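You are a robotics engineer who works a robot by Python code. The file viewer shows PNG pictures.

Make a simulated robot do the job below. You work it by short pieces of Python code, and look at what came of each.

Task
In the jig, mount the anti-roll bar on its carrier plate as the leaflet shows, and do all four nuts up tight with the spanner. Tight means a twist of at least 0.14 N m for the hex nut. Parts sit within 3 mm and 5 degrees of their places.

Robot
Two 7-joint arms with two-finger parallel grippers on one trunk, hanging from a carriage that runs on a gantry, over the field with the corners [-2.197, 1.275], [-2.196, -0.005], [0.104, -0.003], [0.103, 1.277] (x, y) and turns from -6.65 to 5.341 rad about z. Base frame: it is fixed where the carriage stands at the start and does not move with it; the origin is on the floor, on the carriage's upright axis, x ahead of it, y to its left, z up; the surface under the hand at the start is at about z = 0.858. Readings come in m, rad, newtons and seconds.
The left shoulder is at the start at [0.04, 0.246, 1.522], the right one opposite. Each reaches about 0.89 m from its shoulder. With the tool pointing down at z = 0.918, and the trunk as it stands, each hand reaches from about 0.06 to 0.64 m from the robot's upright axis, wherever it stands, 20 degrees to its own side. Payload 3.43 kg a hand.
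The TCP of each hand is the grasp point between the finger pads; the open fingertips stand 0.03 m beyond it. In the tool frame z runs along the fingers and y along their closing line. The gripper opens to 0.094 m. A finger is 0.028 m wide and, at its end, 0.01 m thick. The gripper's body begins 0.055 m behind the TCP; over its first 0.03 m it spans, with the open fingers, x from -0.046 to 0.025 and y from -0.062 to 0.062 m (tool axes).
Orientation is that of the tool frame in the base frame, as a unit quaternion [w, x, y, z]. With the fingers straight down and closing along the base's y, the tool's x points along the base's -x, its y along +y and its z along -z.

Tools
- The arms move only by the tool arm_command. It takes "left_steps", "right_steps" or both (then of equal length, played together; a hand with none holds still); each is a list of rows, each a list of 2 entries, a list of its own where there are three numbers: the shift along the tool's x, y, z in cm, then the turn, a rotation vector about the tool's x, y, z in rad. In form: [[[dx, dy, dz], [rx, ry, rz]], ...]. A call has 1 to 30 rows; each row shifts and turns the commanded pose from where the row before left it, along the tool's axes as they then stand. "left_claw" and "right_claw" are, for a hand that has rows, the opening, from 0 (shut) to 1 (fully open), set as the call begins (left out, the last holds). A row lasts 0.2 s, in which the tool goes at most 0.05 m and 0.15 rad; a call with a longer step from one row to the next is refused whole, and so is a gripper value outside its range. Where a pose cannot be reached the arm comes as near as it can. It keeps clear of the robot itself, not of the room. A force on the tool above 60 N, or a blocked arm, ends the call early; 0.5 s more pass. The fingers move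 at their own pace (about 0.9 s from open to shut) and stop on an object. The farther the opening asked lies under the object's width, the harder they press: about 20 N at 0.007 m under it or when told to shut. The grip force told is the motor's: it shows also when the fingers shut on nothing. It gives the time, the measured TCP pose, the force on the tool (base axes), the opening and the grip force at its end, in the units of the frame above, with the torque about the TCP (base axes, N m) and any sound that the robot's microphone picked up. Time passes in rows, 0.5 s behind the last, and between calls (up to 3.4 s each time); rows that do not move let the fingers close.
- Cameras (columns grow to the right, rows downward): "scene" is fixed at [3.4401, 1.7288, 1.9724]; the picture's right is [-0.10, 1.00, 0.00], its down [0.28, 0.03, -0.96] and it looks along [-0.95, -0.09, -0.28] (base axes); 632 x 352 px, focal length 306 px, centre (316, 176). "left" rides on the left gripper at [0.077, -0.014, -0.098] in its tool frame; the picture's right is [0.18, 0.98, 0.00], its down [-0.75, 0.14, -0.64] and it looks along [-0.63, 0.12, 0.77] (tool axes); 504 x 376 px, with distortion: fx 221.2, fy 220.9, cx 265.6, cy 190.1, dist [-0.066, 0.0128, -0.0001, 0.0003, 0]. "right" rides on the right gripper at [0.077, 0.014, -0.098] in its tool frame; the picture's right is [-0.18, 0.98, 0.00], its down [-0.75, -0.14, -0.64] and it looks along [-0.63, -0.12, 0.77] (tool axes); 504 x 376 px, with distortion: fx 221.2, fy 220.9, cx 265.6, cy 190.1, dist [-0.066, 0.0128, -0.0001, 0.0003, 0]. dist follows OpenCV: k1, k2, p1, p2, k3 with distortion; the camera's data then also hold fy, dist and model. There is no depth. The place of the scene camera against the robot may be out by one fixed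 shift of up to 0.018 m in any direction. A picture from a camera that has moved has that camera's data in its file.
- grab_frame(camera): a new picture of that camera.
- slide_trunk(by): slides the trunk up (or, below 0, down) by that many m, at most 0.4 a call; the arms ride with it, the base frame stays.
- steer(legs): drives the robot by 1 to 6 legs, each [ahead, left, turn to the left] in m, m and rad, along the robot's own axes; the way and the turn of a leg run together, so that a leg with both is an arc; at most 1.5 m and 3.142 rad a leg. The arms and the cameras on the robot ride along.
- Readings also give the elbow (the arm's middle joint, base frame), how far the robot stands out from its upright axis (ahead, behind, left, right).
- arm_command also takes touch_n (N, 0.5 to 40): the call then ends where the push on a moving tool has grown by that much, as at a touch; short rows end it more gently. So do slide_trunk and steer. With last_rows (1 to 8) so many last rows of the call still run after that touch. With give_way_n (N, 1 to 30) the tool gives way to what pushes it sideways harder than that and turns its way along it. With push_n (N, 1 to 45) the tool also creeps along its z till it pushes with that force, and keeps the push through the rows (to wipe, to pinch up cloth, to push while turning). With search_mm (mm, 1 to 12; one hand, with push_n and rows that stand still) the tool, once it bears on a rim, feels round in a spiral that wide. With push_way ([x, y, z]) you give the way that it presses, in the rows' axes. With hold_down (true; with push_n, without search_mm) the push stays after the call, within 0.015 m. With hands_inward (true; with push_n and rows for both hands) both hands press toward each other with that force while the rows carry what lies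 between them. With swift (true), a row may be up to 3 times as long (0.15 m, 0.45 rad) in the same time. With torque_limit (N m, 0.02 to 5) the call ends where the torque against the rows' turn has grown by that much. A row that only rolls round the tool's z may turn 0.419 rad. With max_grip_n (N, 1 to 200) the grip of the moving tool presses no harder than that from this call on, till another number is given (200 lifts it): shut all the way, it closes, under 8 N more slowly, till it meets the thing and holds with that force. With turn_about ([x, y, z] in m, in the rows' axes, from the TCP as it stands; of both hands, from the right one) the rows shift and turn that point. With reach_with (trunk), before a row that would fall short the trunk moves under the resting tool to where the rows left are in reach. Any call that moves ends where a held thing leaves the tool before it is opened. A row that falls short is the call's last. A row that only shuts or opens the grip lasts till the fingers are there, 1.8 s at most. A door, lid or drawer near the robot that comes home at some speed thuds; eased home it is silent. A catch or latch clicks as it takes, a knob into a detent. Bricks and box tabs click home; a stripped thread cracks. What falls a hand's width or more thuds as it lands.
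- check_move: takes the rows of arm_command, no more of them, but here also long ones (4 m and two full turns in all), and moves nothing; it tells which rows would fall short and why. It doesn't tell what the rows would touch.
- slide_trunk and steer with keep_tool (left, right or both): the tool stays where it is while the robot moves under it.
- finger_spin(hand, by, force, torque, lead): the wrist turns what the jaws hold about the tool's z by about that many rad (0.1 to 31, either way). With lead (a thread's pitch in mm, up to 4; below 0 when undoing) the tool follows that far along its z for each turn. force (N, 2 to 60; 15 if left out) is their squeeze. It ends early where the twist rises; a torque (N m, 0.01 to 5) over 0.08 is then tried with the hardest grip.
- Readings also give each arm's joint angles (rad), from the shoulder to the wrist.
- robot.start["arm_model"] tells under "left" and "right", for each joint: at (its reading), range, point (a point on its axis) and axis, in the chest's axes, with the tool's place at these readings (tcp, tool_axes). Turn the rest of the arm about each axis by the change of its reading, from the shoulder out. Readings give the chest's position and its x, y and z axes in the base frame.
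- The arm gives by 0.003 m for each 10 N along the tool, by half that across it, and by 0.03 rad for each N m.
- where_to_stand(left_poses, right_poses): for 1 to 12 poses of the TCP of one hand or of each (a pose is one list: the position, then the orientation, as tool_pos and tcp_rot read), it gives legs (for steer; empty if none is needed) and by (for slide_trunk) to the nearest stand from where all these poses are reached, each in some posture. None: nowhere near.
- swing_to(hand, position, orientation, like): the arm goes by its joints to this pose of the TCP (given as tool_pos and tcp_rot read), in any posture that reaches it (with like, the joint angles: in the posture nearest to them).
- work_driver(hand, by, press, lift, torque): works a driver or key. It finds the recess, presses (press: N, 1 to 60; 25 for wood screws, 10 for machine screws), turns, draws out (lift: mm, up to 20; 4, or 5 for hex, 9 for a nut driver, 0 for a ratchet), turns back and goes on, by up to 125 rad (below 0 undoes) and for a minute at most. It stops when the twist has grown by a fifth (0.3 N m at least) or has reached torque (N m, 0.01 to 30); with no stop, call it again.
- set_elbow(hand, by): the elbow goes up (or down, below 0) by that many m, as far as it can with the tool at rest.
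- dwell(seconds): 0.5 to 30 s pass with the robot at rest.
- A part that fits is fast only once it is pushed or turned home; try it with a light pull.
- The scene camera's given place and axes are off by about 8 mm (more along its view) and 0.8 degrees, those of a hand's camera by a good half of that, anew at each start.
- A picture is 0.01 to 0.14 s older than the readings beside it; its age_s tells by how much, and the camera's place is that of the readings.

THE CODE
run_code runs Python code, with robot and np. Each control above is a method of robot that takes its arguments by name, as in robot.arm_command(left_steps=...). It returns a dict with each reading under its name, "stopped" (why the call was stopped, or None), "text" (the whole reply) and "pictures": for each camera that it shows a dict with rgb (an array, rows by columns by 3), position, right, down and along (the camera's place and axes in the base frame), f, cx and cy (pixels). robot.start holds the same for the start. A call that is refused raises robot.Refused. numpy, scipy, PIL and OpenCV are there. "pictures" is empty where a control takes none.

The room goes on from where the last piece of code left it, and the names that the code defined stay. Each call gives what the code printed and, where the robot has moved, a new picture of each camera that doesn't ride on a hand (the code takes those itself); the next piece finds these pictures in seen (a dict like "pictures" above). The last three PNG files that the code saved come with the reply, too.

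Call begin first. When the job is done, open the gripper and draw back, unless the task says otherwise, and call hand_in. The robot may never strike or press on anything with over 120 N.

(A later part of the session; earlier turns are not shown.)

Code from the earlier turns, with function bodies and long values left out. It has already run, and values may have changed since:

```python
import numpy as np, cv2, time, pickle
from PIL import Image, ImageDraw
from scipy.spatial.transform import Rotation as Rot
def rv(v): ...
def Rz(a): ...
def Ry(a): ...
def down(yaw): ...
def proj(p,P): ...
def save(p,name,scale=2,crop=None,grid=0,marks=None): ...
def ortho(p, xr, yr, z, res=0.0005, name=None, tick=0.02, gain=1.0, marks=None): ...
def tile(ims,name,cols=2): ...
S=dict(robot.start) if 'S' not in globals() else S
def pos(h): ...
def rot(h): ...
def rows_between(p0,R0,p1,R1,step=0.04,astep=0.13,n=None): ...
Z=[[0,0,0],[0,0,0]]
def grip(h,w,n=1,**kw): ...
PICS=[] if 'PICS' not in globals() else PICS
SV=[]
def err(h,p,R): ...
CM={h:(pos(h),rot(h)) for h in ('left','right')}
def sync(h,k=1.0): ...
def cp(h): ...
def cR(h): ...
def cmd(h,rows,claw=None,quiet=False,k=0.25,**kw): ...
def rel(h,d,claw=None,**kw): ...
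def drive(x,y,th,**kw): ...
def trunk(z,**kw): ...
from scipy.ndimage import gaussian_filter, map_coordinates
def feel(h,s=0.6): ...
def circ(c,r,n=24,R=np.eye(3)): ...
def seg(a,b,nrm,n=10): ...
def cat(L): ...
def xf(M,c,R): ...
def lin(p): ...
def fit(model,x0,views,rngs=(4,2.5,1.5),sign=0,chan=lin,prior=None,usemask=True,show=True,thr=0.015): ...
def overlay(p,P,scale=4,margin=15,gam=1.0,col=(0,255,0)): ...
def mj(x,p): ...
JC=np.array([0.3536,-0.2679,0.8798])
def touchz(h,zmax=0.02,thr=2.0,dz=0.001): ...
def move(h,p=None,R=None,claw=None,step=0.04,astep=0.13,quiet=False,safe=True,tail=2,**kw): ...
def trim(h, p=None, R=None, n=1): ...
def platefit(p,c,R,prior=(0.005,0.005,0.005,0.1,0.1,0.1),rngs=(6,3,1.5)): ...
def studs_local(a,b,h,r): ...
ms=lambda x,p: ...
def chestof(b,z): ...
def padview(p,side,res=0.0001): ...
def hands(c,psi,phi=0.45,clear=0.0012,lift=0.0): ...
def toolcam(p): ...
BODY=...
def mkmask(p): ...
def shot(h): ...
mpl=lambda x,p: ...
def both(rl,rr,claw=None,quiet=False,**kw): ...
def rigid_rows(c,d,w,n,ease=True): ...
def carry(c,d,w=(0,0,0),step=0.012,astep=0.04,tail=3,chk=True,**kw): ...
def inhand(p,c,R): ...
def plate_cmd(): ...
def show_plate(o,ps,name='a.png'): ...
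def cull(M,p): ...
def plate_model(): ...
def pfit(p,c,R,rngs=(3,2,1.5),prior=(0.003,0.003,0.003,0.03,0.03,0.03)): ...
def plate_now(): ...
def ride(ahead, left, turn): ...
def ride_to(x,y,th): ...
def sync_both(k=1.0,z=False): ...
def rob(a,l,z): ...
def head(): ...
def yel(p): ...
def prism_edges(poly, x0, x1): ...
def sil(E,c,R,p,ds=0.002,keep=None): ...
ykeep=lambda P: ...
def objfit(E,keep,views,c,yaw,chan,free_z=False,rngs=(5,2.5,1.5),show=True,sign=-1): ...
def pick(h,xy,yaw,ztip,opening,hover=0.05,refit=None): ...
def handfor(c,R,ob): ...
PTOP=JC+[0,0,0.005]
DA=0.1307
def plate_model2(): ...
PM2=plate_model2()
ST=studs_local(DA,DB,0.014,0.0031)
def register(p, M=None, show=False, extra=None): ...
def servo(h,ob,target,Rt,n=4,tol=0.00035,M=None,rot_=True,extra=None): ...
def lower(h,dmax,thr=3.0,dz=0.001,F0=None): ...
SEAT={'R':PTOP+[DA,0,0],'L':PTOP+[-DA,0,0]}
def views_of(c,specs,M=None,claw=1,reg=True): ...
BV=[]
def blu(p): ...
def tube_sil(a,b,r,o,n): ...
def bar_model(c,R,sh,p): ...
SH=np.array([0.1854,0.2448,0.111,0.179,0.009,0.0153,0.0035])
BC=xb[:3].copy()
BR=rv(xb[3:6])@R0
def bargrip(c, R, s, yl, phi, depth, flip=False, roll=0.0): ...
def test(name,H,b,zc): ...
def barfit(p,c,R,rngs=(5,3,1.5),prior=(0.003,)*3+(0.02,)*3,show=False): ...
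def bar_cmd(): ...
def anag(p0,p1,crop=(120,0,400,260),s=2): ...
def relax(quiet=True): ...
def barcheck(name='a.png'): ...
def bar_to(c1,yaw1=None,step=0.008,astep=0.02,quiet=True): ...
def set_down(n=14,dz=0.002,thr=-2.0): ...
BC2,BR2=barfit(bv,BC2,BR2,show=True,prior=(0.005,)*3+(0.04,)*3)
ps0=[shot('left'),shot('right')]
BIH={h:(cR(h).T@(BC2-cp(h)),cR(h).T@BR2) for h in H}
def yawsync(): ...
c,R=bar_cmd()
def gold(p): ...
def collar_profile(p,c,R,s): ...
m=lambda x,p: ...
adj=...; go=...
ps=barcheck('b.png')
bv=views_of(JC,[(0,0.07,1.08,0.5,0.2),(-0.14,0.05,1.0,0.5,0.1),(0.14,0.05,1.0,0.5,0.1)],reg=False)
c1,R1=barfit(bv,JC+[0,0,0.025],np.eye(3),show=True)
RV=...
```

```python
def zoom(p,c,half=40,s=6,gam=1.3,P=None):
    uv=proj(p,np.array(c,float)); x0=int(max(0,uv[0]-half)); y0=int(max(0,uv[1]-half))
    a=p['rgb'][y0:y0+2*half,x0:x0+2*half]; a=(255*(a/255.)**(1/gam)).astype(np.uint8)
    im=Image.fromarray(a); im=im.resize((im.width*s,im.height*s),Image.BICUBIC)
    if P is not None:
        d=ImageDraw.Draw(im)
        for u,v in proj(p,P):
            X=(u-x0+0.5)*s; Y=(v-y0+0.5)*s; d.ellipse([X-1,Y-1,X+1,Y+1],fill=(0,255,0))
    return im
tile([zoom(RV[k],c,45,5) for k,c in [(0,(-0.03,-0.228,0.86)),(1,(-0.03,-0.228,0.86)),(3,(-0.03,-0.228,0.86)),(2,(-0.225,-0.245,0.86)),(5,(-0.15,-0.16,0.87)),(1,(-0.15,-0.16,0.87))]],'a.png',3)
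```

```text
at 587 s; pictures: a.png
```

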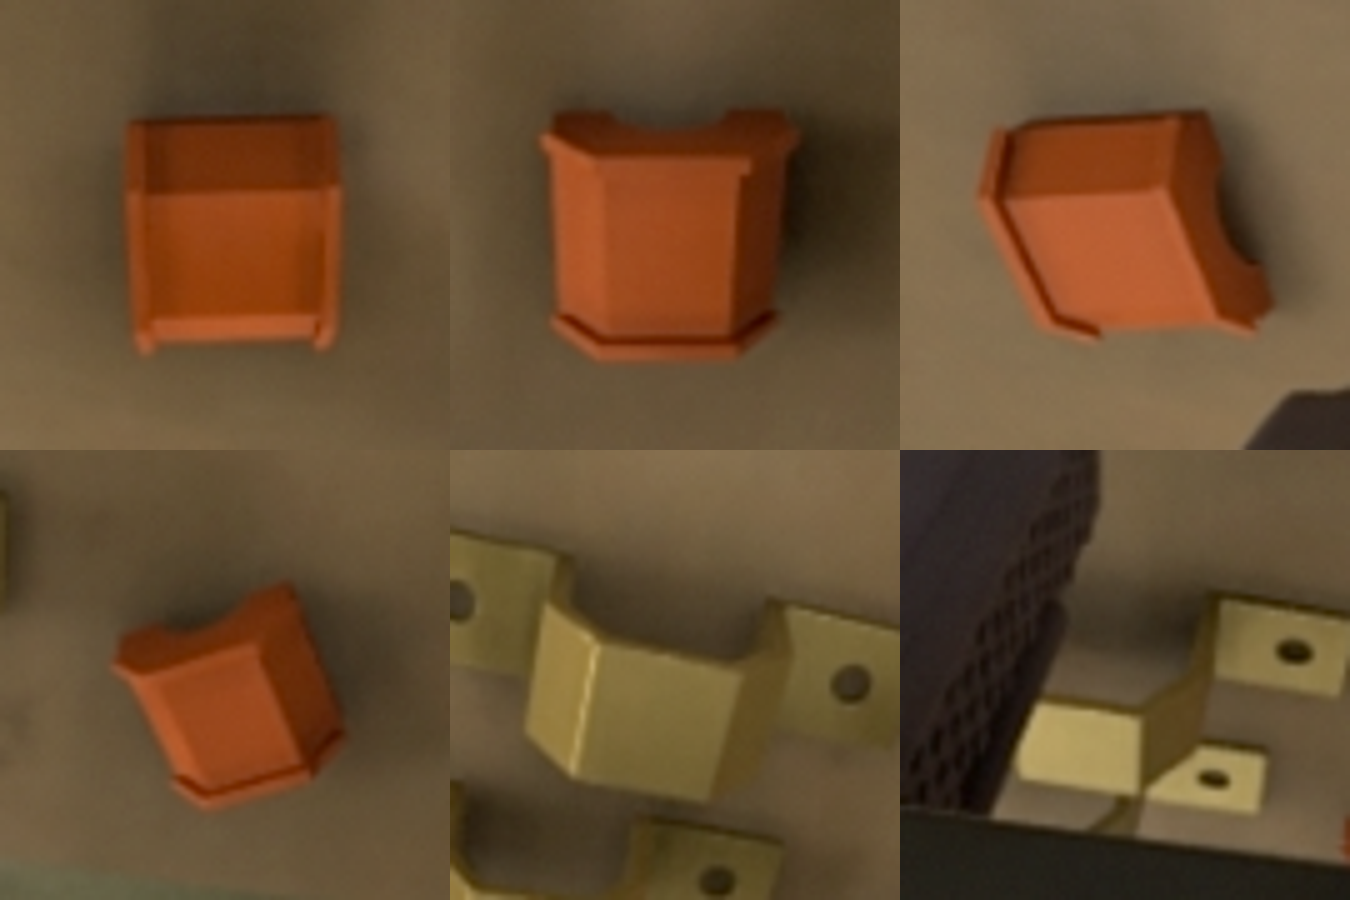

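```python
lib15=r'''
def prism(poly,x0,x1): return np.array([[x,y,z] for x in (x0,x1) for y,z in poly],float)
def render(pieces,p,roi,ss=4,sig=0.7):
    x0,y0,x1,y1=roi; im=np.zeros(((y1-y0)*ss,(x1-x0)*ss),np.uint8)
    for P in pieces:
        uv=(proj(p,P)-[x0-0.5,y0-0.5])*ss-0.5
        cv2.fillConvexPoly(im,cv2.convexHull(np.round(uv*16).astype(np.int32)),255,cv2.LINE_8,4)
    return gaussian_filter(cv2.resize(im,(x1-x0,y1-y0),interpolation=cv2.INTER_AREA).astype(np.float32)/255,sig)
def roi_of(p,P,m=8):
    uv=proj(p,P); a=np.clip(uv.min(0)-m,0,[503,375]).astype(int); b=np.clip(uv.max(0)+m,1,[504,376]).astype(int); return (a[0],a[1],b[0],b[1])
def rfit(model,x0,views,seg_,steps,prior,sigs=(2.5,0.8),show=True,m=10):
    x=np.array(x0,float); x00=x.copy(); steps=np.array(steps,float); prior=np.array(prior,float)
    for sg in sigs:
        rois=[roi_of(p,np.concatenate(model(x,p)),m) for p in views]
        T=[gaussian_filter(seg_(p),np.sqrt(max(sg*sg-0.6,0.01)))[r[1]:r[3],r[0]:r[2]] for p,r in zip(views,rois)]
        W=[p['mask'][r[1]:r[3],r[0]:r[2]] for p,r in zip(views,rois)]
        f=lambda x: np.concatenate([((render(model(x,p),p,r,sig=sg)-t)*w).ravel() for p,r,t,w in zip(views,rois,T,W)]+[0.3*(x-x00)/prior])
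        for it in range(7):
            r0=f(x); J=np.array([(f(x+np.eye(len(x))[i]*steps[i])-f(x-np.eye(len(x))[i]*steps[i]))/2 for i in range(len(x))]).T
            d=np.linalg.lstsq(J,-r0,rcond=None)[0]; x=x+np.clip(d,-8,8)*steps
            if np.abs(d).max()<0.1: break
    if show: print('rfit',np.round(x,4),'rms %.3f'%np.sqrt(np.mean(f(x)**2)))
    return x
def outline(pieces,p,half=45,s=5,gam=1.3):
    c=np.concatenate(pieces).mean(0); uv=proj(p,c); x0=int(max(0,uv[0]-half)); y0=int(max(0,uv[1]-half)); x1=min(504,x0+2*half); y1=min(376,y0+2*half)
    a=np.array(zoom(p,c,half,s,gam)); im=np.zeros(a.shape[:2],np.uint8)
    for P in pieces:
        u=(proj(p,P)-[x0-0.5,y0-0.5])*s-0.5; cv2.fillConvexPoly(im,cv2.convexHull(np.round(u).astype(np.int32)),255)
    e=cv2.Canny(im,50,100)>0; yy,xx=np.where(e); k=(xx+yy)%3==0; a[yy[k],xx[k]]=(0,255,0); return Image.fromarray(a)
def redseg(p):
    a=p['rgb'].astype(np.float32)+3; return np.clip(((a[...,0]-a[...,1])/(a[...,0]+a[...,1])-0.16)/0.2,0,1)
def red_pieces(L,w,h1,t,h2,f,ft=0.003,r=0.0095):
    out=[]
    for s in (-1,1):
        out.append(prism([(s*r,0),(s*w,0),(s*w,h1),(s*t,h2),(s*r*0.9,h2),(s*r*0.9,r*0.43)],-L,L))
        out.append(prism([(s*r*0.9,r*0.43),(s*r*0.55,r*0.83),(s*r*0.55,h2),(s*r*0.9,h2)],-L,L))
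        out.append(prism([(s*r*0.55,r*0.83),(0,r),(0,h2),(s*r*0.55,h2)],-L,L))
        out.append(prism([(-w,h1+0.0015),(w,h1+0.0015),(w+f*0.8,h1+0.0015+f*0.5),(t+f*0.6,h2+f),(-t-f*0.6,h2+f),(-w-f*0.8,h1+0.0015+f*0.5)],s*(L-ft),s*L))
    return out
def place(pieces,c,R): return [P@R.T+c for P in pieces]
'''
exec(lib15)
mr=lambda x,p: place(red_pieces(*x[3:]),[x[0],x[1],0.85],Rz(x[2]))
vs=[RV[0],RV[1],RV[3]]
xr=rfit(mr,[-0.030,-0.228,0.2,0.018,0.02,0.009,0.012,0.02,0.002],vs,redseg,[3e-4,3e-4,0.015]+[3e-4]*6,[0.01,0.01,0.3]+[0.003]*6)
RS=xr[3:]; RP=red_pieces(*RS)
mr2=lambda x,p: place(RP,[x[0],x[1],0.85],Rz(x[2]))
xr2=rfit(mr2,[-0.222,-0.245,0.5],[RV[2],RV[3],RV[4]],redseg,[3e-4,3e-4,0.015],[0.01,0.01,0.3])
tile([outline(mr(xr,p_),p_,40,4) for p_ in vs]+[outline(mr2(xr2,p_),p_,40,4) for p_ in RV[2:5]],'a.png',3)
```

```text
rfit [-0.0306 -0.2263  0.1984  0.0184  0.0203  0.0088  0.0114  0.0217  0.0014] rms 0.083
rfit [-0.2295 -0.2461  0.5155] rms 0.055
at 587 s; pictures: a.png
```

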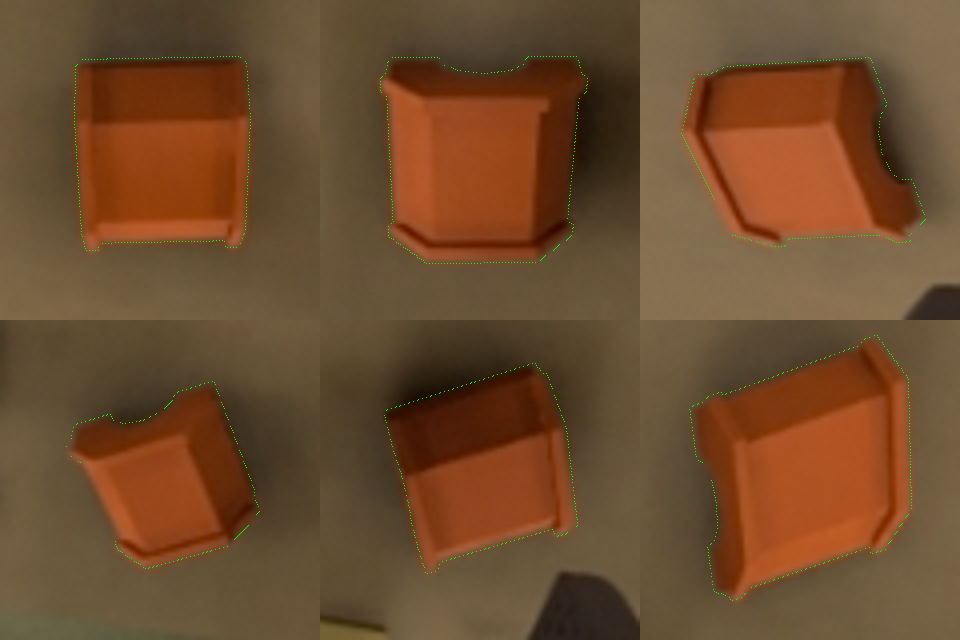

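```python
def shotj():
    p=shot('left'); m0=p['mask'].copy()
    a=p['rgb'].astype(np.float32)+3; occ=((blu(p)>0.1)|((a[...,0]-a[...,2])/(a[...,0]+a[...,2])>0.5)).astype(np.uint8)
    p['mask']=m0&(1-cv2.dilate(occ,np.ones((7,7),np.uint8))); register(p); p['mask']=m0; return p
def servo(h,ob,target,Rt,n=4,tol=0.00035,rot_=True,ztol=0.001):
    for i in range(n):
        p=shotj(); c=p['gp']+p['gR']@ob[0]; R=p['gR']@ob[1]
        d=target-c; w=Rot.from_matrix(Rt@R.T).as_rotvec(); print('servo d',np.round(d*1000,2),'w',np.round(w*1000,1),'reg',np.round(p['reg']*1000,1))
        if np.linalg.norm(d[:2])<tol and abs(d[2])<ztol and (np.abs(w).max()<0.012 or not rot_): break
        if i==n-1: break
        w=w*(np.abs(w)>0.005)*rot_; g=0.8
        move(h,cp(h)+g*d+(np.eye(3)-rv(g*w))@(cR(h)@ob[0]),rv(g*w)@cR(h),quiet=True,safe=False,k=0,step=0.005)
    return p,d
def get_red(x0):
    R=down(x0[2]+np.pi/2)
    move('left',(x0[0],x0[1],0.97),R,claw=0.05/0.094,quiet=True)
    move('left',(x0[0],x0[1],0.915),R,quiet=True,step=0.02); trim('left')
    pa=shot('left'); x=rfit(mr2,x0,[pa],redseg,[3e-4,3e-4,0.015],[0.01,0.01,0.3])
    im0=outline(mr2(x,pa),pa,60,4); im0.save('a.png')
    uv=proj(pa,np.array([x[0],x[1],0.871])).astype(int)
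    assert np.linalg.norm(x[:2]-x0[:2])<0.003 and redseg(pa)[uv[1],uv[0]]>0.7,'not there'
    move('left',(x[0],x[1],0.896),down(x[2]+np.pi/2),step=0.006,quiet=True); trim('left')
    grip('left',0,3)
    pb=shot('left'); x=rfit(mr2,x,[pb],redseg,[3e-4,3e-4,0.015],[0.01,0.01,0.3],sigs=(0.8,))
    ob=inhand(pb,np.array([x[0],x[1],0.85]),Rz(x[2])); print(ob[0])
    rel('left',(0,0,0.09),step=0.02,quiet=True)
    pc=shot('left'); tile([im0,outline(mr2(x,pb),pb,60,4),outline(place(RP,pc['ep']+pc['eR']@ob[0],pc['eR']@ob[1]),pc,60,4)],'a.png',3)
    return ob
OB=get_red(xr[:3])
```

```text
trim (array([ 1.2, -1.6,  0.6]), array([-0. ,  0. , -0.1]))
rfit [-0.0306 -0.2273  0.2013] rms 0.058
trim (array([ 1.4, -0.3, -1.2]), array([-0. ,  0. , -2.3]))
l p=[-0.0289 -0.2276  0.8942] z=[ 0.002 -0.001 -1.   ] yaw=1.771 F=[0.3, 0.1, 0.4] M=[0.01, 0.02, -0.02] open=0.0357 grip=20.2 t=594 {'left_mean force': [-0.01, -0.32, 0.19], 'right_mean force': [0.09, -0.02, 0.01]}
rfit [-0.0297 -0.2269  0.1979] rms 0.082
[-0.0003  0.0002  0.0446]
at 596 s; pictures: scene, a.png
```

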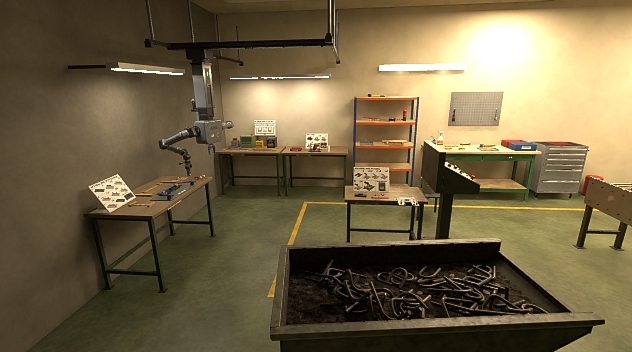

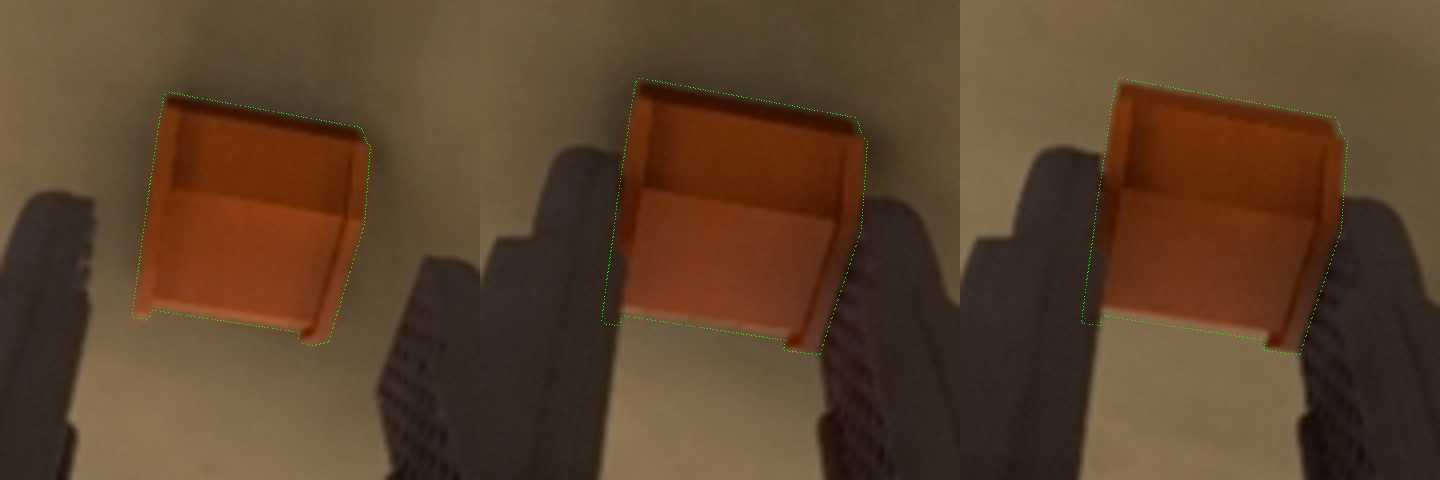

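```python
def put_red(ob,side):
    T=SEAT[side]+[0,0.0002,0.020]
    p,R=handfor(T+[0,0,0.05],np.eye(3),ob)
    move('left',p,R,quiet=True); move('left',p-[0,0,0.036],R,step=0.012,quiet=True)
    p_,d=servo('left',ob,T+[0,0,0.012],np.eye(3),n=4,ztol=0.002)
    rel('left',(0,0,-0.007),step=0.003,quiet=True,k=0,touch_n=3,safe=False)
    p_,d=servo('left',ob,T+[0,0,0.005],np.eye(3),n=3,ztol=0.002,rot_=False)
    F=lower('left',0.009,2.0)
    p_=shotj(); print('red',p_['gp']+p_['gR']@ob[0]-T)
    return p_
p_=put_red(OB,'R'); save(p_,'a.png',4,crop=(170,50,380,220))
```

```text
servo d [ 0.28 -1.52 -3.44] w [-4.2 -3.1  1.6] reg [-2.6  1.7 -1.  -1.8  0.4  2. ]
servo d [-0.29  0.69 -1.21] w [-3.3 -2.5  1.4] reg [-0.4  1.4 -0.7 -1.6  0.3  3. ]
servo d [-0.01 -0.08  0.34] w [-6.9 -3.4  1.6] reg [-2.   1.6 -1.1 -5.1  0.7  3.5]
servo d [-0.08  0.22  0.91] w [-3.5 -2.4  0.3] reg [-1.1  1.7 -1.1 -6.2 -0.1  2.9]
lowered 4 steps; z 0.9496 F [0.48 2.79 3.83]
red [ 0.0011 -0.0006  0.0016]
at 607 s; pictures: scene, a.png
```

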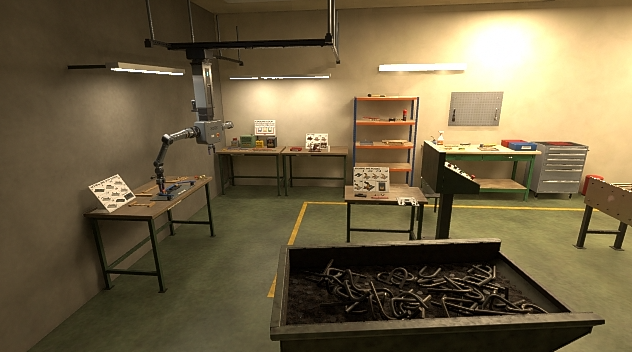

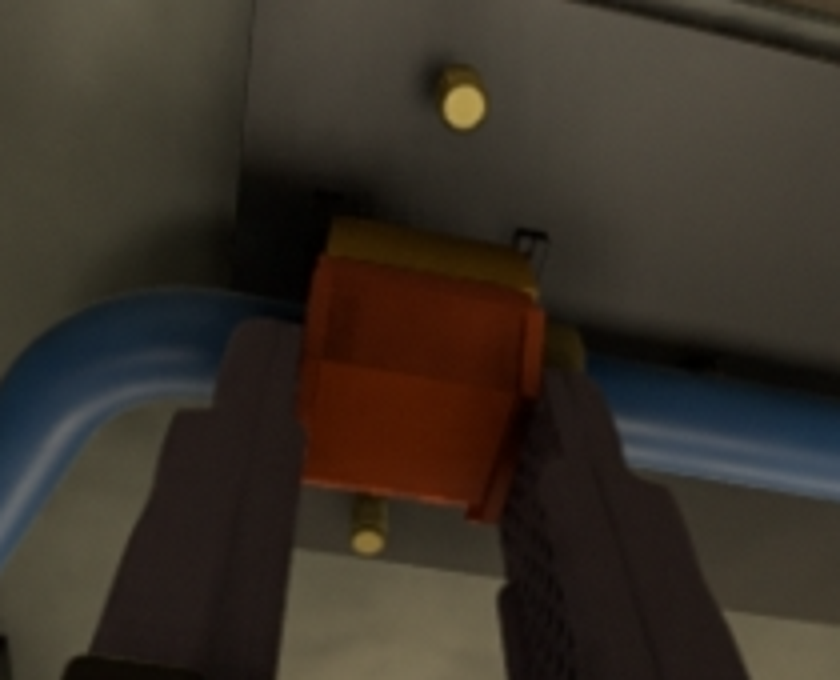

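```python
def nudge(h,d): return cmd(h,rows_between(cp(h),cR(h),cp(h)+np.array(d,float),cR(h),n=1)+[Z,Z,Z],quiet=True,k=0)
nudge('left',(0,0,0.002)); nudge('left',(-0.0012,0.0007,0))
F=lower('left',0.005,2.0,F0=np.zeros(3))
p_=shotj(); print('red',p_['gp']+p_['gR']@OB[0]-SEAT['R']-[0,0,0.02])
grip('left',0.044,3); sync('left',0.6); rel('left',(0,0,0.03),step=0.01,quiet=True)
def check_red(side):
    vs=[]
    for (z,yaw,tilt) in [(0.975,0.5,-0.2),(0.975,1.0,-0.2)]:
        move('left',(SEAT[side][0],SEAT[side][1],z),down(yaw*np.pi)@Ry(tilt),quiet=True,claw=1); vs.append(shotj())
    m=lambda x,p: place(RP,x[:3],rv(x[3:]))
    x=rfit(m,np.r_[SEAT[side]+[0,0,0.02],0,0,0],vs,redseg,[3e-4]*3+[0.015]*3,[0.01]*3+[0.05]*3); print(x[:3]-SEAT[side]-[0,0,0.02])
    tile([outline(m(x,p_),p_,55,5) for p_ in vs],'a.png')
check_red('R')
```

```text
lowered 2 steps; z 0.9498 F [-0.47 -1.23  2.88]
red [-0.     -0.0005  0.0018]
l p=[ 0.4845 -0.2669  0.9485] z=[-0.001 -0.004 -1.   ] yaw=1.572 F=[0.4, 0.1, 0.0] M=[0.01, -0.03, 0.01] open=0.0438 grip=0.0 t=612 {'left_mean force': [-0.18, -0.01, 0.9], 'right_mean force': [0.03, 0.02, -0.09]}
rfit [ 0.4836 -0.2674  0.9041  0.0105  0.0132  0.0073] rms 0.104
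[-0.0007  0.0005 -0.0007]
at 617 s; pictures: scene, a.png
```

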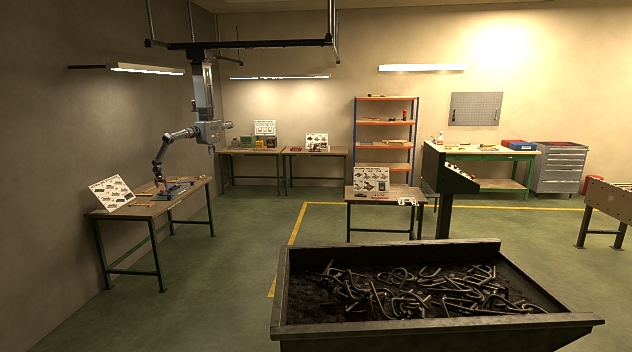

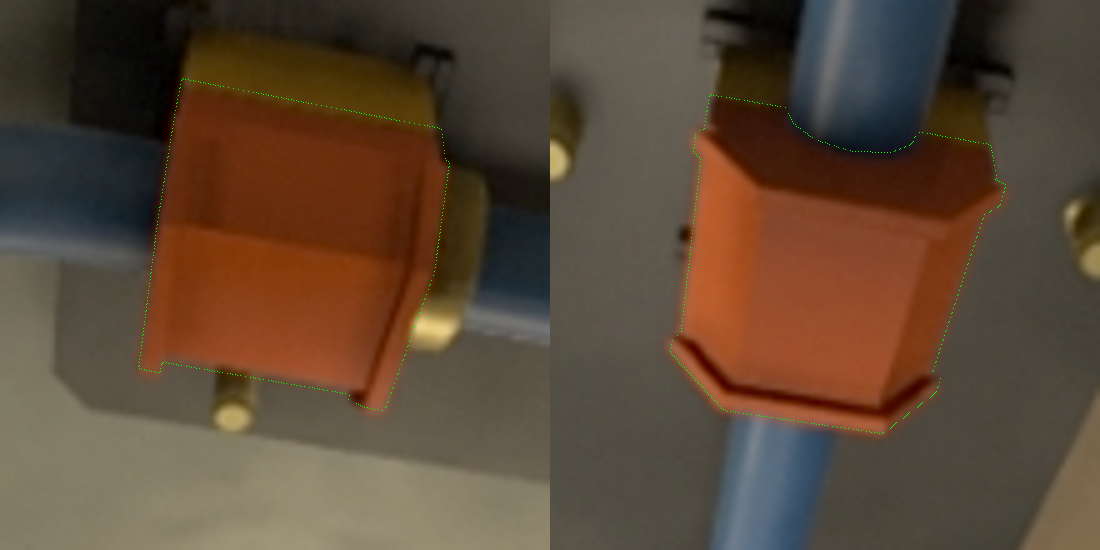

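```python
move('left',(0.1,-0.3,1.0),down(0.6*np.pi),quiet=True)
OB=get_red(xr2)
```

```text
trim (array([-2.8, -0. ,  0.4]), array([ 2.8,  1.8, -0.6]))
rfit [-0.2298 -0.2467  0.5223] rms 0.058
trim (array([-0. , -0.4, -0.8]), array([ 4.5, -3.2,  3. ]))
l p=[-0.23   -0.2474  0.8953] z=[ 0.004  0.002 -1.   ] yaw=2.097 F=[0.3, 0.1, -0.1] M=[0.02, -0.02, 0.03] open=0.0360 grip=19.8 t=628 {'left_mean force': [-0.1, 0.09, 0.25], 'right_mean force': [0.17, -0.05, -0.19]}
rfit [-0.2312 -0.2475  0.5235] rms 0.055
[-0.0004  0.0004  0.0456]
at 629 s; pictures: scene, a.png
```

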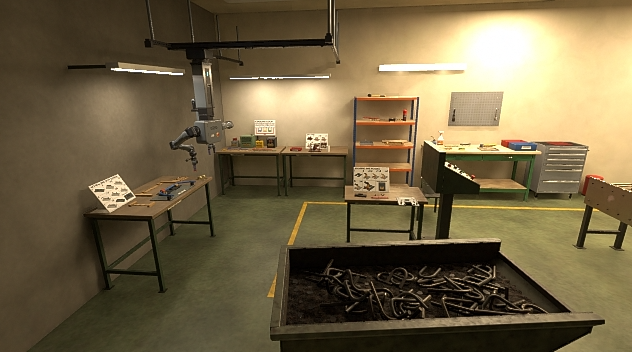

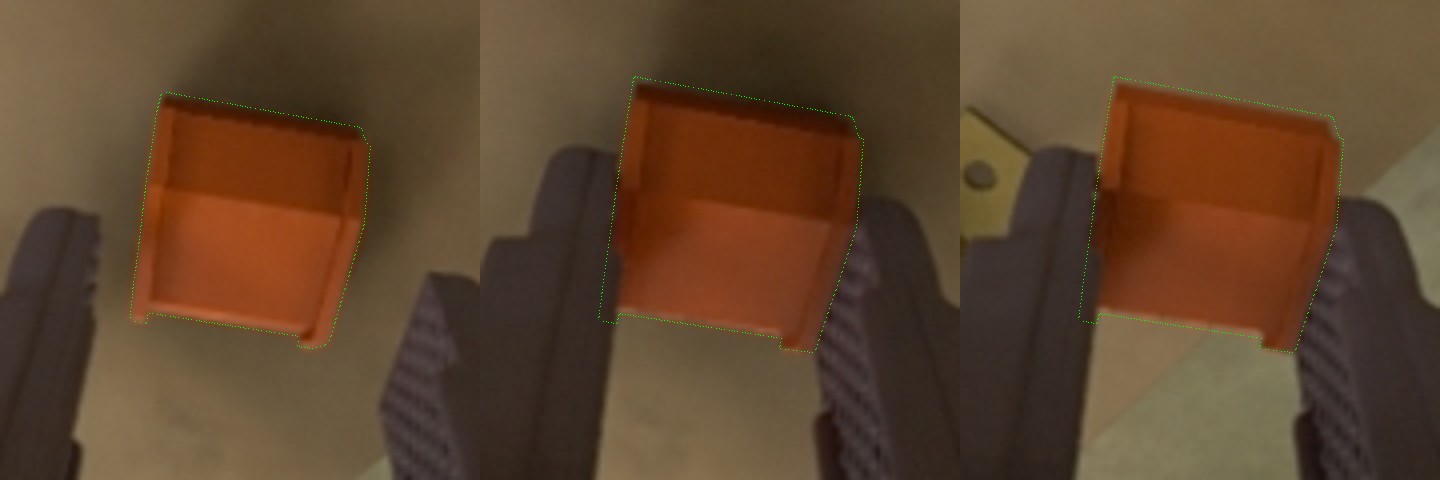

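```python
assert 0.033<S['left_opening']<0.038 and S['left_grip_force']>15
p_=put_red(OB,'L'); save(p_,'b.png',4,crop=(170,50,380,220))
```

```text
servo d [ 0.3   2.17 -1.6 ] w [-13.9  -1.8   4.2] reg [  0.5   1.1  -0.5 -11.7  -0.8   1.7]
servo d [ 0.53  2.51 -0.6 ] w [ 0.1 -0.2  3.8] reg [  0.3   1.5  -0.2 -12.3   0.4   1. ]
servo d [-0.22  0.19  0.18] w [2.8 0.  4.1] reg [-0.3  1.6 -0.2 -9.1  0.7  0.6]
servo d [ 1.05 -0.4  -0.95] w [3.1 0.  3.7] reg [  0.1   0.3  -1.3 -11.4  -0.6   1.6]
servo d [-0.89  0.23  0.08] w [ 4.4 -0.8  3.3] reg [ -0.4   1.1  -0.6 -10.5  -0.4   2. ]
servo d [-0.91  0.21  0.05] w [4.5 0.2 2.7] reg [ -0.5   1.2  -0.6 -11.    0.    1.9]
lowered 6 steps; z 0.9513 F [0.46 0.23 2.15]
red [ 0.0005 -0.0011  0.0006]
at 643 s; pictures: scene, b.png
```

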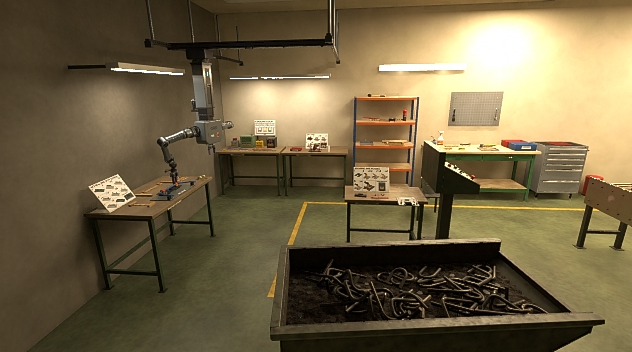

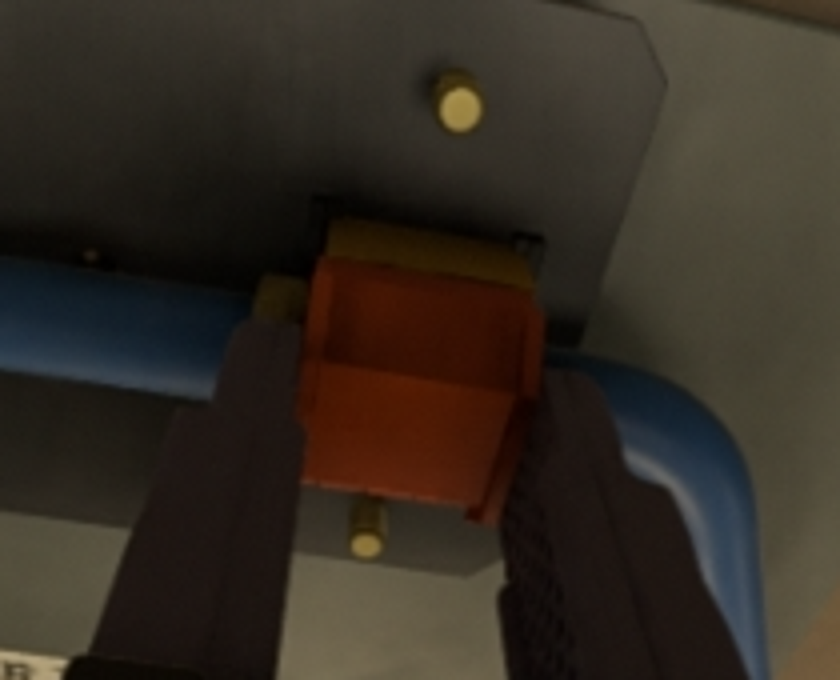

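```python
grip('left',0.044,3); sync('left',0.6); rel('left',(0,0,0.03),step=0.01,quiet=True)
check_red('L')
def feet_model(a,w,e,rh):
    L=[]
    for s in (-1,1):
        P,N,T=circ((0,s*a,0),rh,20); L.append((P,-N,T))
        L+=[seg((-w+0.001,s*e,0),(w-0.001,s*e,0),(0,s,0),10),seg((w,s*0.030,0),(w,s*(e-0.001),0),(1,0,0),10),seg((-w,s*0.030,0),(-w,s*(e-0.001),0),(-1,0,0),10)]
    return cat(L)
def visible_feet(M,c,R,p,w=0.013):
    P,N,T=xf(M,c,R); v=(P-p['position']); keep=(v*N).sum(1)>-0.25*np.linalg.norm(v,axis=1)
    hull=cv2.convexHull(proj(p,prism([(-0.024,0),(0.024,0),(0.024,0.032),(0.013,0.046),(-0.013,0.046),(-0.024,0.032)],-w,w)@R.T+c).astype(np.float32))
    keep&=np.array([cv2.pointPolygonTest(hull,(float(u),float(v_)),True)<-3 for u,v_ in proj(p,P)])
    return keep
def clampfit(views,x0,shape=None,rngs=(4,2.5,1.5),zp=0.002):
    sh0=np.array([0.0442,0.013,0.0575,0.0046]) if shape is None else shape
    K={p['id']:visible_feet(feet_model(*sh0),np.array(x0[:3]),Rz(x0[3]),p) for p in views}
    m=lambda x,p: xf(tuple(a[K[p['id']]] for a in feet_model(*(x[4:] if shape is None else shape))),x[:3],Rz(x[3]))
    x=fit(m,np.r_[x0,sh0] if shape is None else x0,views,rngs=rngs,chan=yel,sign=0,prior=[0.005,0.005,zp,0.1]+([0.002]*4 if shape is None else []),thr=0.02)
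    return x,m
vs=[RV[k] for k in (2,4,5)]
C1,m1=clampfit(vs,[-0.1455,-0.157,0.853,-0.03]); CS=C1[4:]
C2,m2=clampfit(vs,[-0.200,-0.139,0.853,-0.02],CS)
tile([overlay(p_,np.r_[m1(C1,p_)[0],m2(C2,p_)[0]],4,gam=1.3) for p_ in vs],'b.png',3)
```

```text
l p=[ 0.2241 -0.2668  0.9498] z=[ 0.001 -0.004 -1.   ] yaw=1.569 F=[0.3, -0.6, 0.1] M=[-0.01, -0.03, 0.0] open=0.0436 grip=0.0 t=645 {'left_mean force': [0.26, -0.96, 1.09], 'right_mean force': [0.09, 0.03, 0.04]}
rfit [ 0.2227 -0.268   0.904   0.0021  0.0295  0.0102] rms 0.141
[-0.0002 -0.0001 -0.0008]
fit [-0.1496 -0.1543  0.8532 -0.0325  0.0444  0.0139  0.0581  0.0045] n [76, 81, 66] med 0.12
fit [-0.1976 -0.136   0.8536 -0.0193] n [23, 33, 27] med 0.23
at 650 s; pictures: scene, a.png
```

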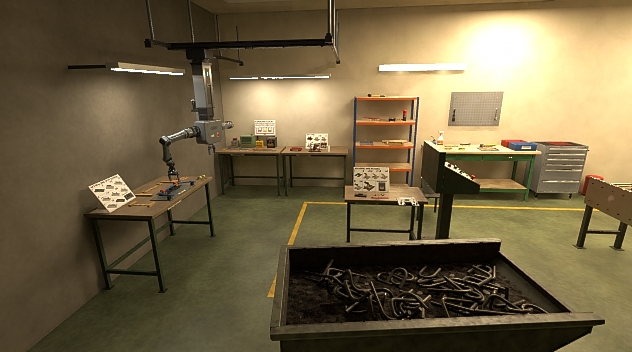

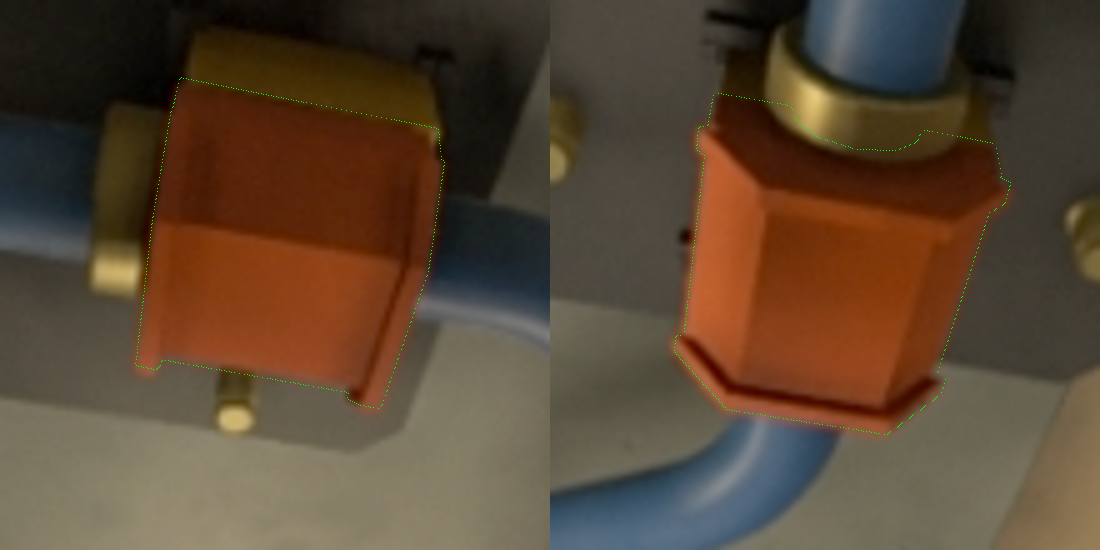

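```python
def get_clamp(c0):
    yaw=c0[3]+np.pi; R=down(yaw)
    move('left',(c0[0],c0[1],0.99),R,claw=0.064/0.094,quiet=True)
    move('left',(c0[0],c0[1],0.935),R,quiet=True,step=0.02); trim('left')
    pa=shot('left'); x,m=clampfit([pa],np.r_[c0[:2],0.853,c0[3]],CS,zp=0.0003)
    im0=overlay(pa,m(x,pa)[0],3,margin=30,gam=1.4); im0.save('a.png')
    assert np.linalg.norm(x[:2]-c0[:2])<0.003
    return x,im0
def grip_clamp(x,im0):
    move('left',(x[0],x[1],0.899),down(x[3]+np.pi),step=0.006,quiet=True,touch_n=3,safe=False); trim('left')
    grip('left',0,3)
    pb=shot('left'); x,m=clampfit([pb],x,CS,zp=0.0003,rngs=(3,2,1.5))
    ob=inhand(pb,x[:3]-[0,0,0.003],Rz(x[3])); print(ob[0],ob[1])
    rel('left',(0,0,0.10),step=0.02,quiet=True)
    pc=shot('left'); tile([im0,overlay(pb,m(x,pb)[0],3,margin=50,gam=1.4),overlay(pc,xf(feet_model(*CS),pc['ep']+pc['eR']@(ob[0]+ob[1]@[0,0,0.003]),pc['eR']@ob[1])[0],3,margin=30,gam=1.4)],'a.png',2)
    return ob
move('left',(0.05,-0.25,1.0),down(np.pi),quiet=True)
x,im0=get_clamp(C1[:4])
```

```text
trim (array([-0.2, -0.6, -0.7]), array([ 5. ,  0.4, -2.1]))
fit [-0.1496 -0.1551  0.8535 -0.0309] n [51] med 0.10
at 656 s; pictures: scene, a.png
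```

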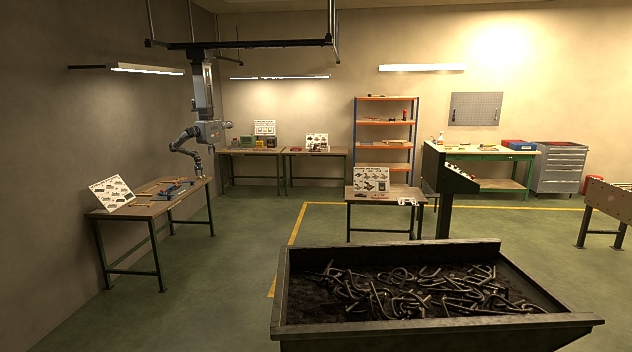

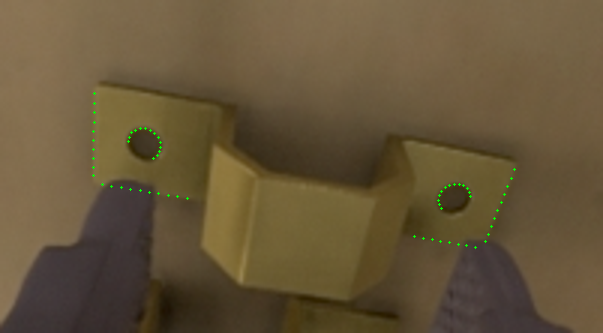

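```python
OB=grip_clamp(x,im0)
```

```text
trim (array([-0.7,  0.5, -0.1]), array([ 2.5, -0. ,  3.7]))
l p=[-0.1504 -0.154   0.8985] z=[-0.    -0.002 -1.   ] yaw=3.114 F=[-0.3, 1.0, -0.1] M=[-0.02, -0.01, 0.0] open=0.0487 grip=19.7 t=660 {'left_mean force': [-0.29, -0.13, 0.25], 'right_mean force': [0.13, 0.05, 0.1]}
fit [-0.1494 -0.1547  0.8534 -0.0326] n [31] med 0.09
[ 0.0006 -0.      0.0484] [[ 0.9999  0.0057  0.0004]
 [ 0.0058 -0.9999  0.004 ]
 [ 0.0003 -0.004  -1.    ]]
at 661 s; pictures: scene, a.png
```

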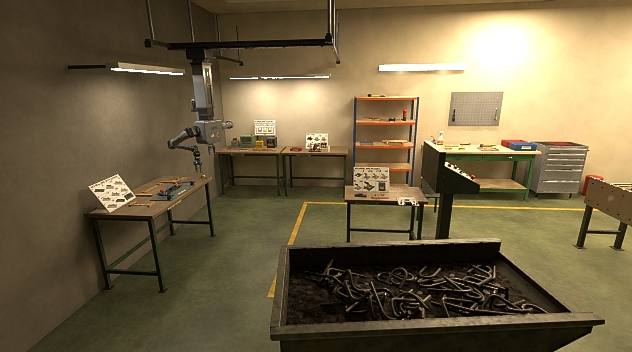

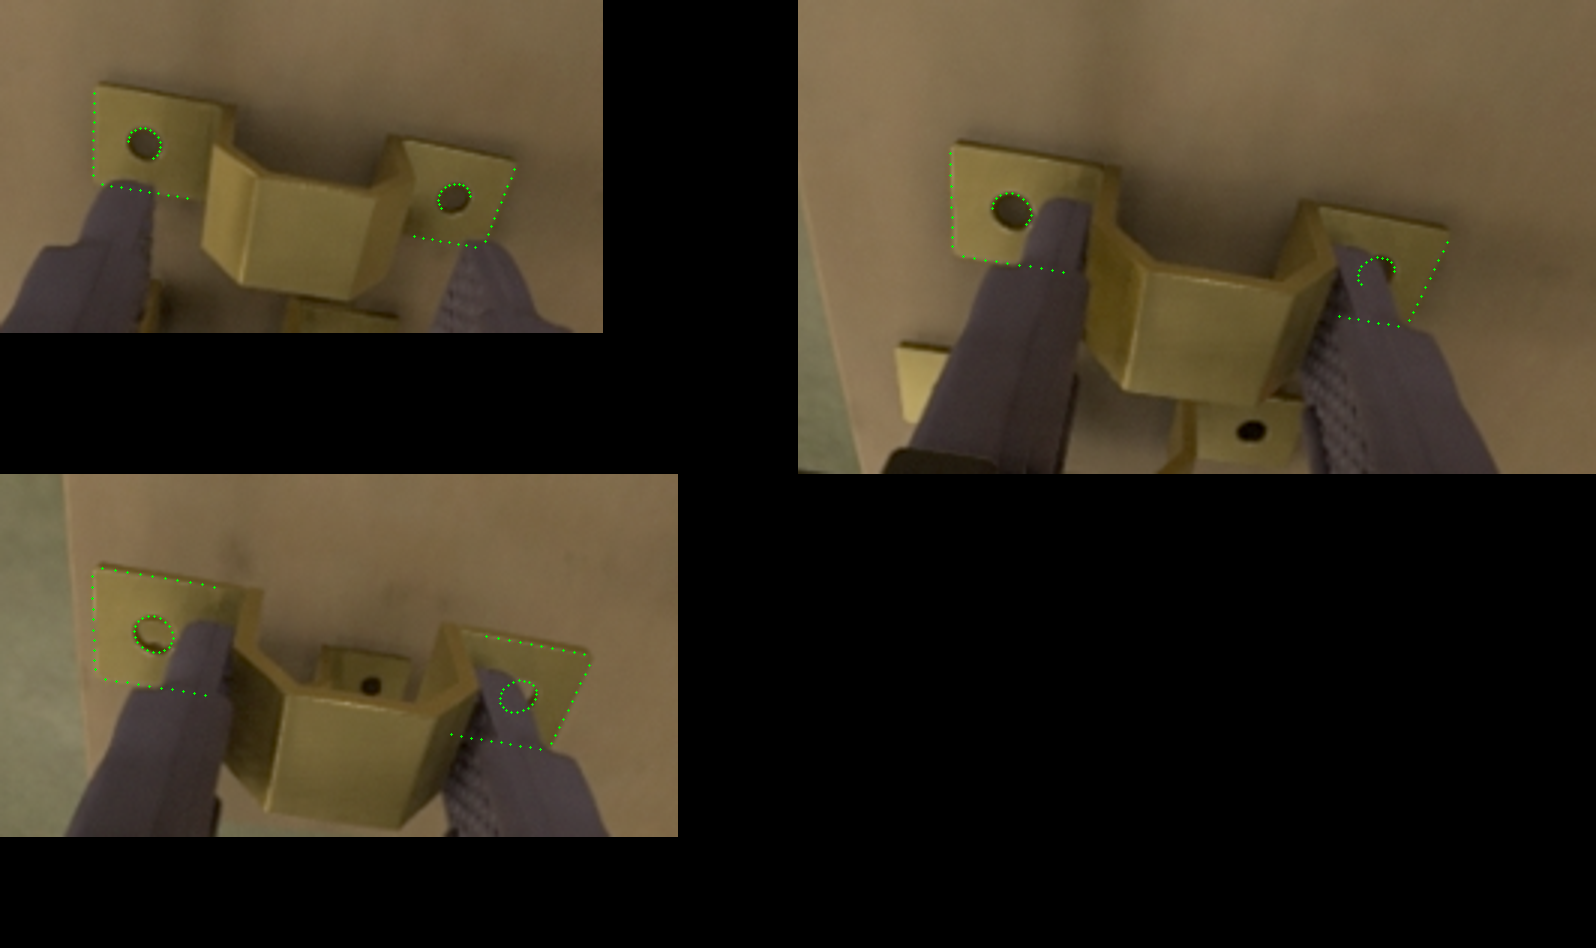

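```python
HELD=[None]
def shotj():
    p=shot('left'); m0=p['mask'].copy()
    a=p['rgb'].astype(np.float32)+3; occ=((blu(p)>0.1)|((a[...,0]-a[...,2])/(a[...,0]+a[...,2])>0.5)).astype(np.uint8)
    if HELD[0] is not None:
        q=toolcam(p)
        for P in HELD[0]: cv2.fillConvexPoly(occ,cv2.convexHull(np.round(proj(q,P)).astype(np.int32)),1)
    for P in FIXED: cv2.fillConvexPoly(occ,cv2.convexHull(np.round(np.clip(proj(p,P),-2000,2000)).astype(np.int32)),1) if (proj(p,P)>-5000).all() else None
    p['mask']=m0&(1-cv2.dilate(occ,np.ones((7,7),np.uint8))); register(p); p['mask']=m0; return p
FIXED=[]
CP=[prism([(-0.058,0),(0.058,0),(0.058,0.003),(-0.058,0.003)],-0.014,0.014),prism([(-0.0245,0),(0.0245,0),(0.0245,0.031),(0.013,0.044),(-0.013,0.044),(-0.0245,0.031)],-0.014,0.014)]
def hover_clamp(ob,side):
    HELD[0]=place(CP,*ob)
    T=SEAT[side]+[-0.0002,0.0001,0]
    p,R=handfor(T+[0,0,0.065],np.eye(3),ob)
    move('left',p,R,quiet=True); move('left',p-[0,0,0.017],R,step=0.012,quiet=True)
    p_,d=servo('left',ob,T+[0,0,0.046],np.eye(3),n=3,ztol=0.002,tol=0.0006)
    rel('left',(0,0,-0.028),step=0.004,quiet=True,k=0,touch_n=2.5,safe=False)
    p_,d=servo('left',ob,T+[0,0,0.0175],np.eye(3),n=4,ztol=0.0015,rot_=False)
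    P=np.r_[xf(ST,PTOP,np.eye(3))[0],xf(PM2,PTOP,np.eye(3))[0]]
    overlay(p_,P,3,gam=1.6).save('a.png'); return p_
p_=hover_clamp(OB,'R')
```

```text
servo d [ 0.88  1.69 -3.62] w [ 3.8  3.4 -0.8] reg [-2.1  0.1 -1.   0.4  1.2  1. ]
servo d [ 0.21  0.58 -1.28] w [ 3.1  3.7 -0.5] reg [-1.7  0.1 -1.6  0.1  1.5  0.4]
servo d [-1.72  0.26 -0.55] w [ 3.   3.1 -0. ] reg [-1.9 -0.6 -0.6 -0.2  1.1 -0.1]
  (off by 0.0157 m 0.003 rad)
l p=[ 0.4844 -0.2657  0.9652] z=[ 0.002 -0.008 -1.   ] yaw=-3.136 F=[0.3, 1.0, 0.2] M=[0.01, -0.05, -0.02] open=0.0487 grip=19.2 t=669 STOP:stopped in row 5 (left hand): the force on the tool changed by as much as was asked; the commanded pose now lies on the row's line, as far along as the tool got {'stopped in row 5 (left hand)': "the force on the tool changed by as much as was asked; the commanded pose now lies on the row's line, as far along as the tool got"}
servo d [ -1.97  -0.43 -15.94] w [ 3.8  4.  -1. ] reg [-1.6  0.4 -0.9  0.3  1.6  0.2]
servo d [-1.25  0.32 -4.31] w [-3.4 -0.2  6.7] reg [-2.2  0.8 -1.8  0.5  1.1  0.6]
servo d [-0.75  0.34 -3.52] w [-7.6 -0.5  6.1] reg [-0.9  0.3 -0.7  0.5  0.7  0.2]
  (off by 0.0062 m 0.011 rad)
servo d [-1.15  1.45 -1.  ] w [-5.9  1.5  4.2] reg [-1.8  0.4 -1.1  0.6  0.6 -0. ]
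at 671 s; pictures: scene, a.png
```

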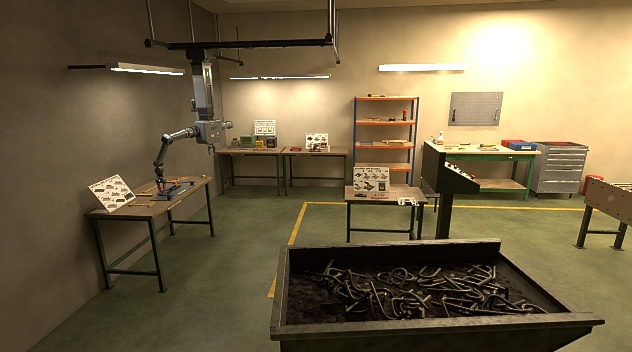

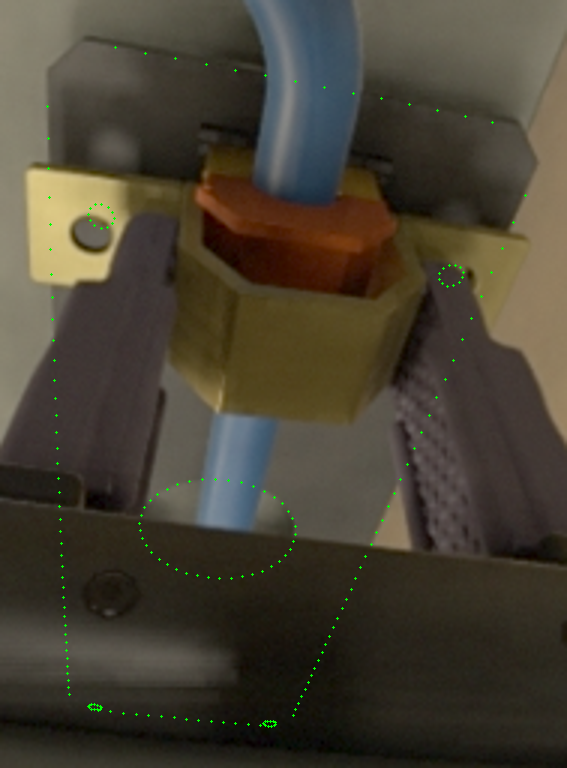

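```python
print(feel('left'),S['left_moment'],err('left',*CM['left']))
p_=shotj()
def clamp_inhand(p,ob):
    c=p['gp']+p['gR']@(ob[0]+ob[1]@[0,0,0.003]); R=p['gR']@ob[1]
    K=visible_feet(feet_model(*CS),c,R,p); M=tuple(a[K] for a in feet_model(*CS))
    m=lambda x,p: xf(M,x[:3],rv(x[3:])@R)
    x=fit(m,np.r_[c,0,0,0],[p],rngs=(4,2.5,1.5),chan=yel,prior=[0.002,0.001,0.002,0.02,0.02,0.02],thr=0.02)
    print('shift',np.round((x[:3]-c)*1000,1),'clamp',x[:3]-[0,0,0.003]); return m(x,p)[0]
P=clamp_inhand(p_,OB)
tile([overlay(p_,P,4,margin=45,gam=1.6),Image.fromarray(np.dstack([PICS[p_['id']]['rgb'][...,1]*2,[q for q in PICS if q.get('open',0)>0.048 and q.get('open',0)<0.049 and q['cam']=='left'][1]['rgb'][...,1],PICS[p_['id']]['rgb'][...,1]*2])[70:230,150:400]).resize((1000,640))],'a.png',1)
```

```text
[1.51 0.7  6.63] [-0.03, -0.03, 0.06] (array([-2.6,  1.9, -4. ]), array([-6., -0., -0.]))
fit [ 0.483  -0.2674  0.9034  0.0359 -0.0134  0.0109] n [26] med 0.11
shift [-0.1  1.2  1.1] clamp [ 0.483  -0.2674  0.9004]
at 672 s; pictures: scene, a.png
```

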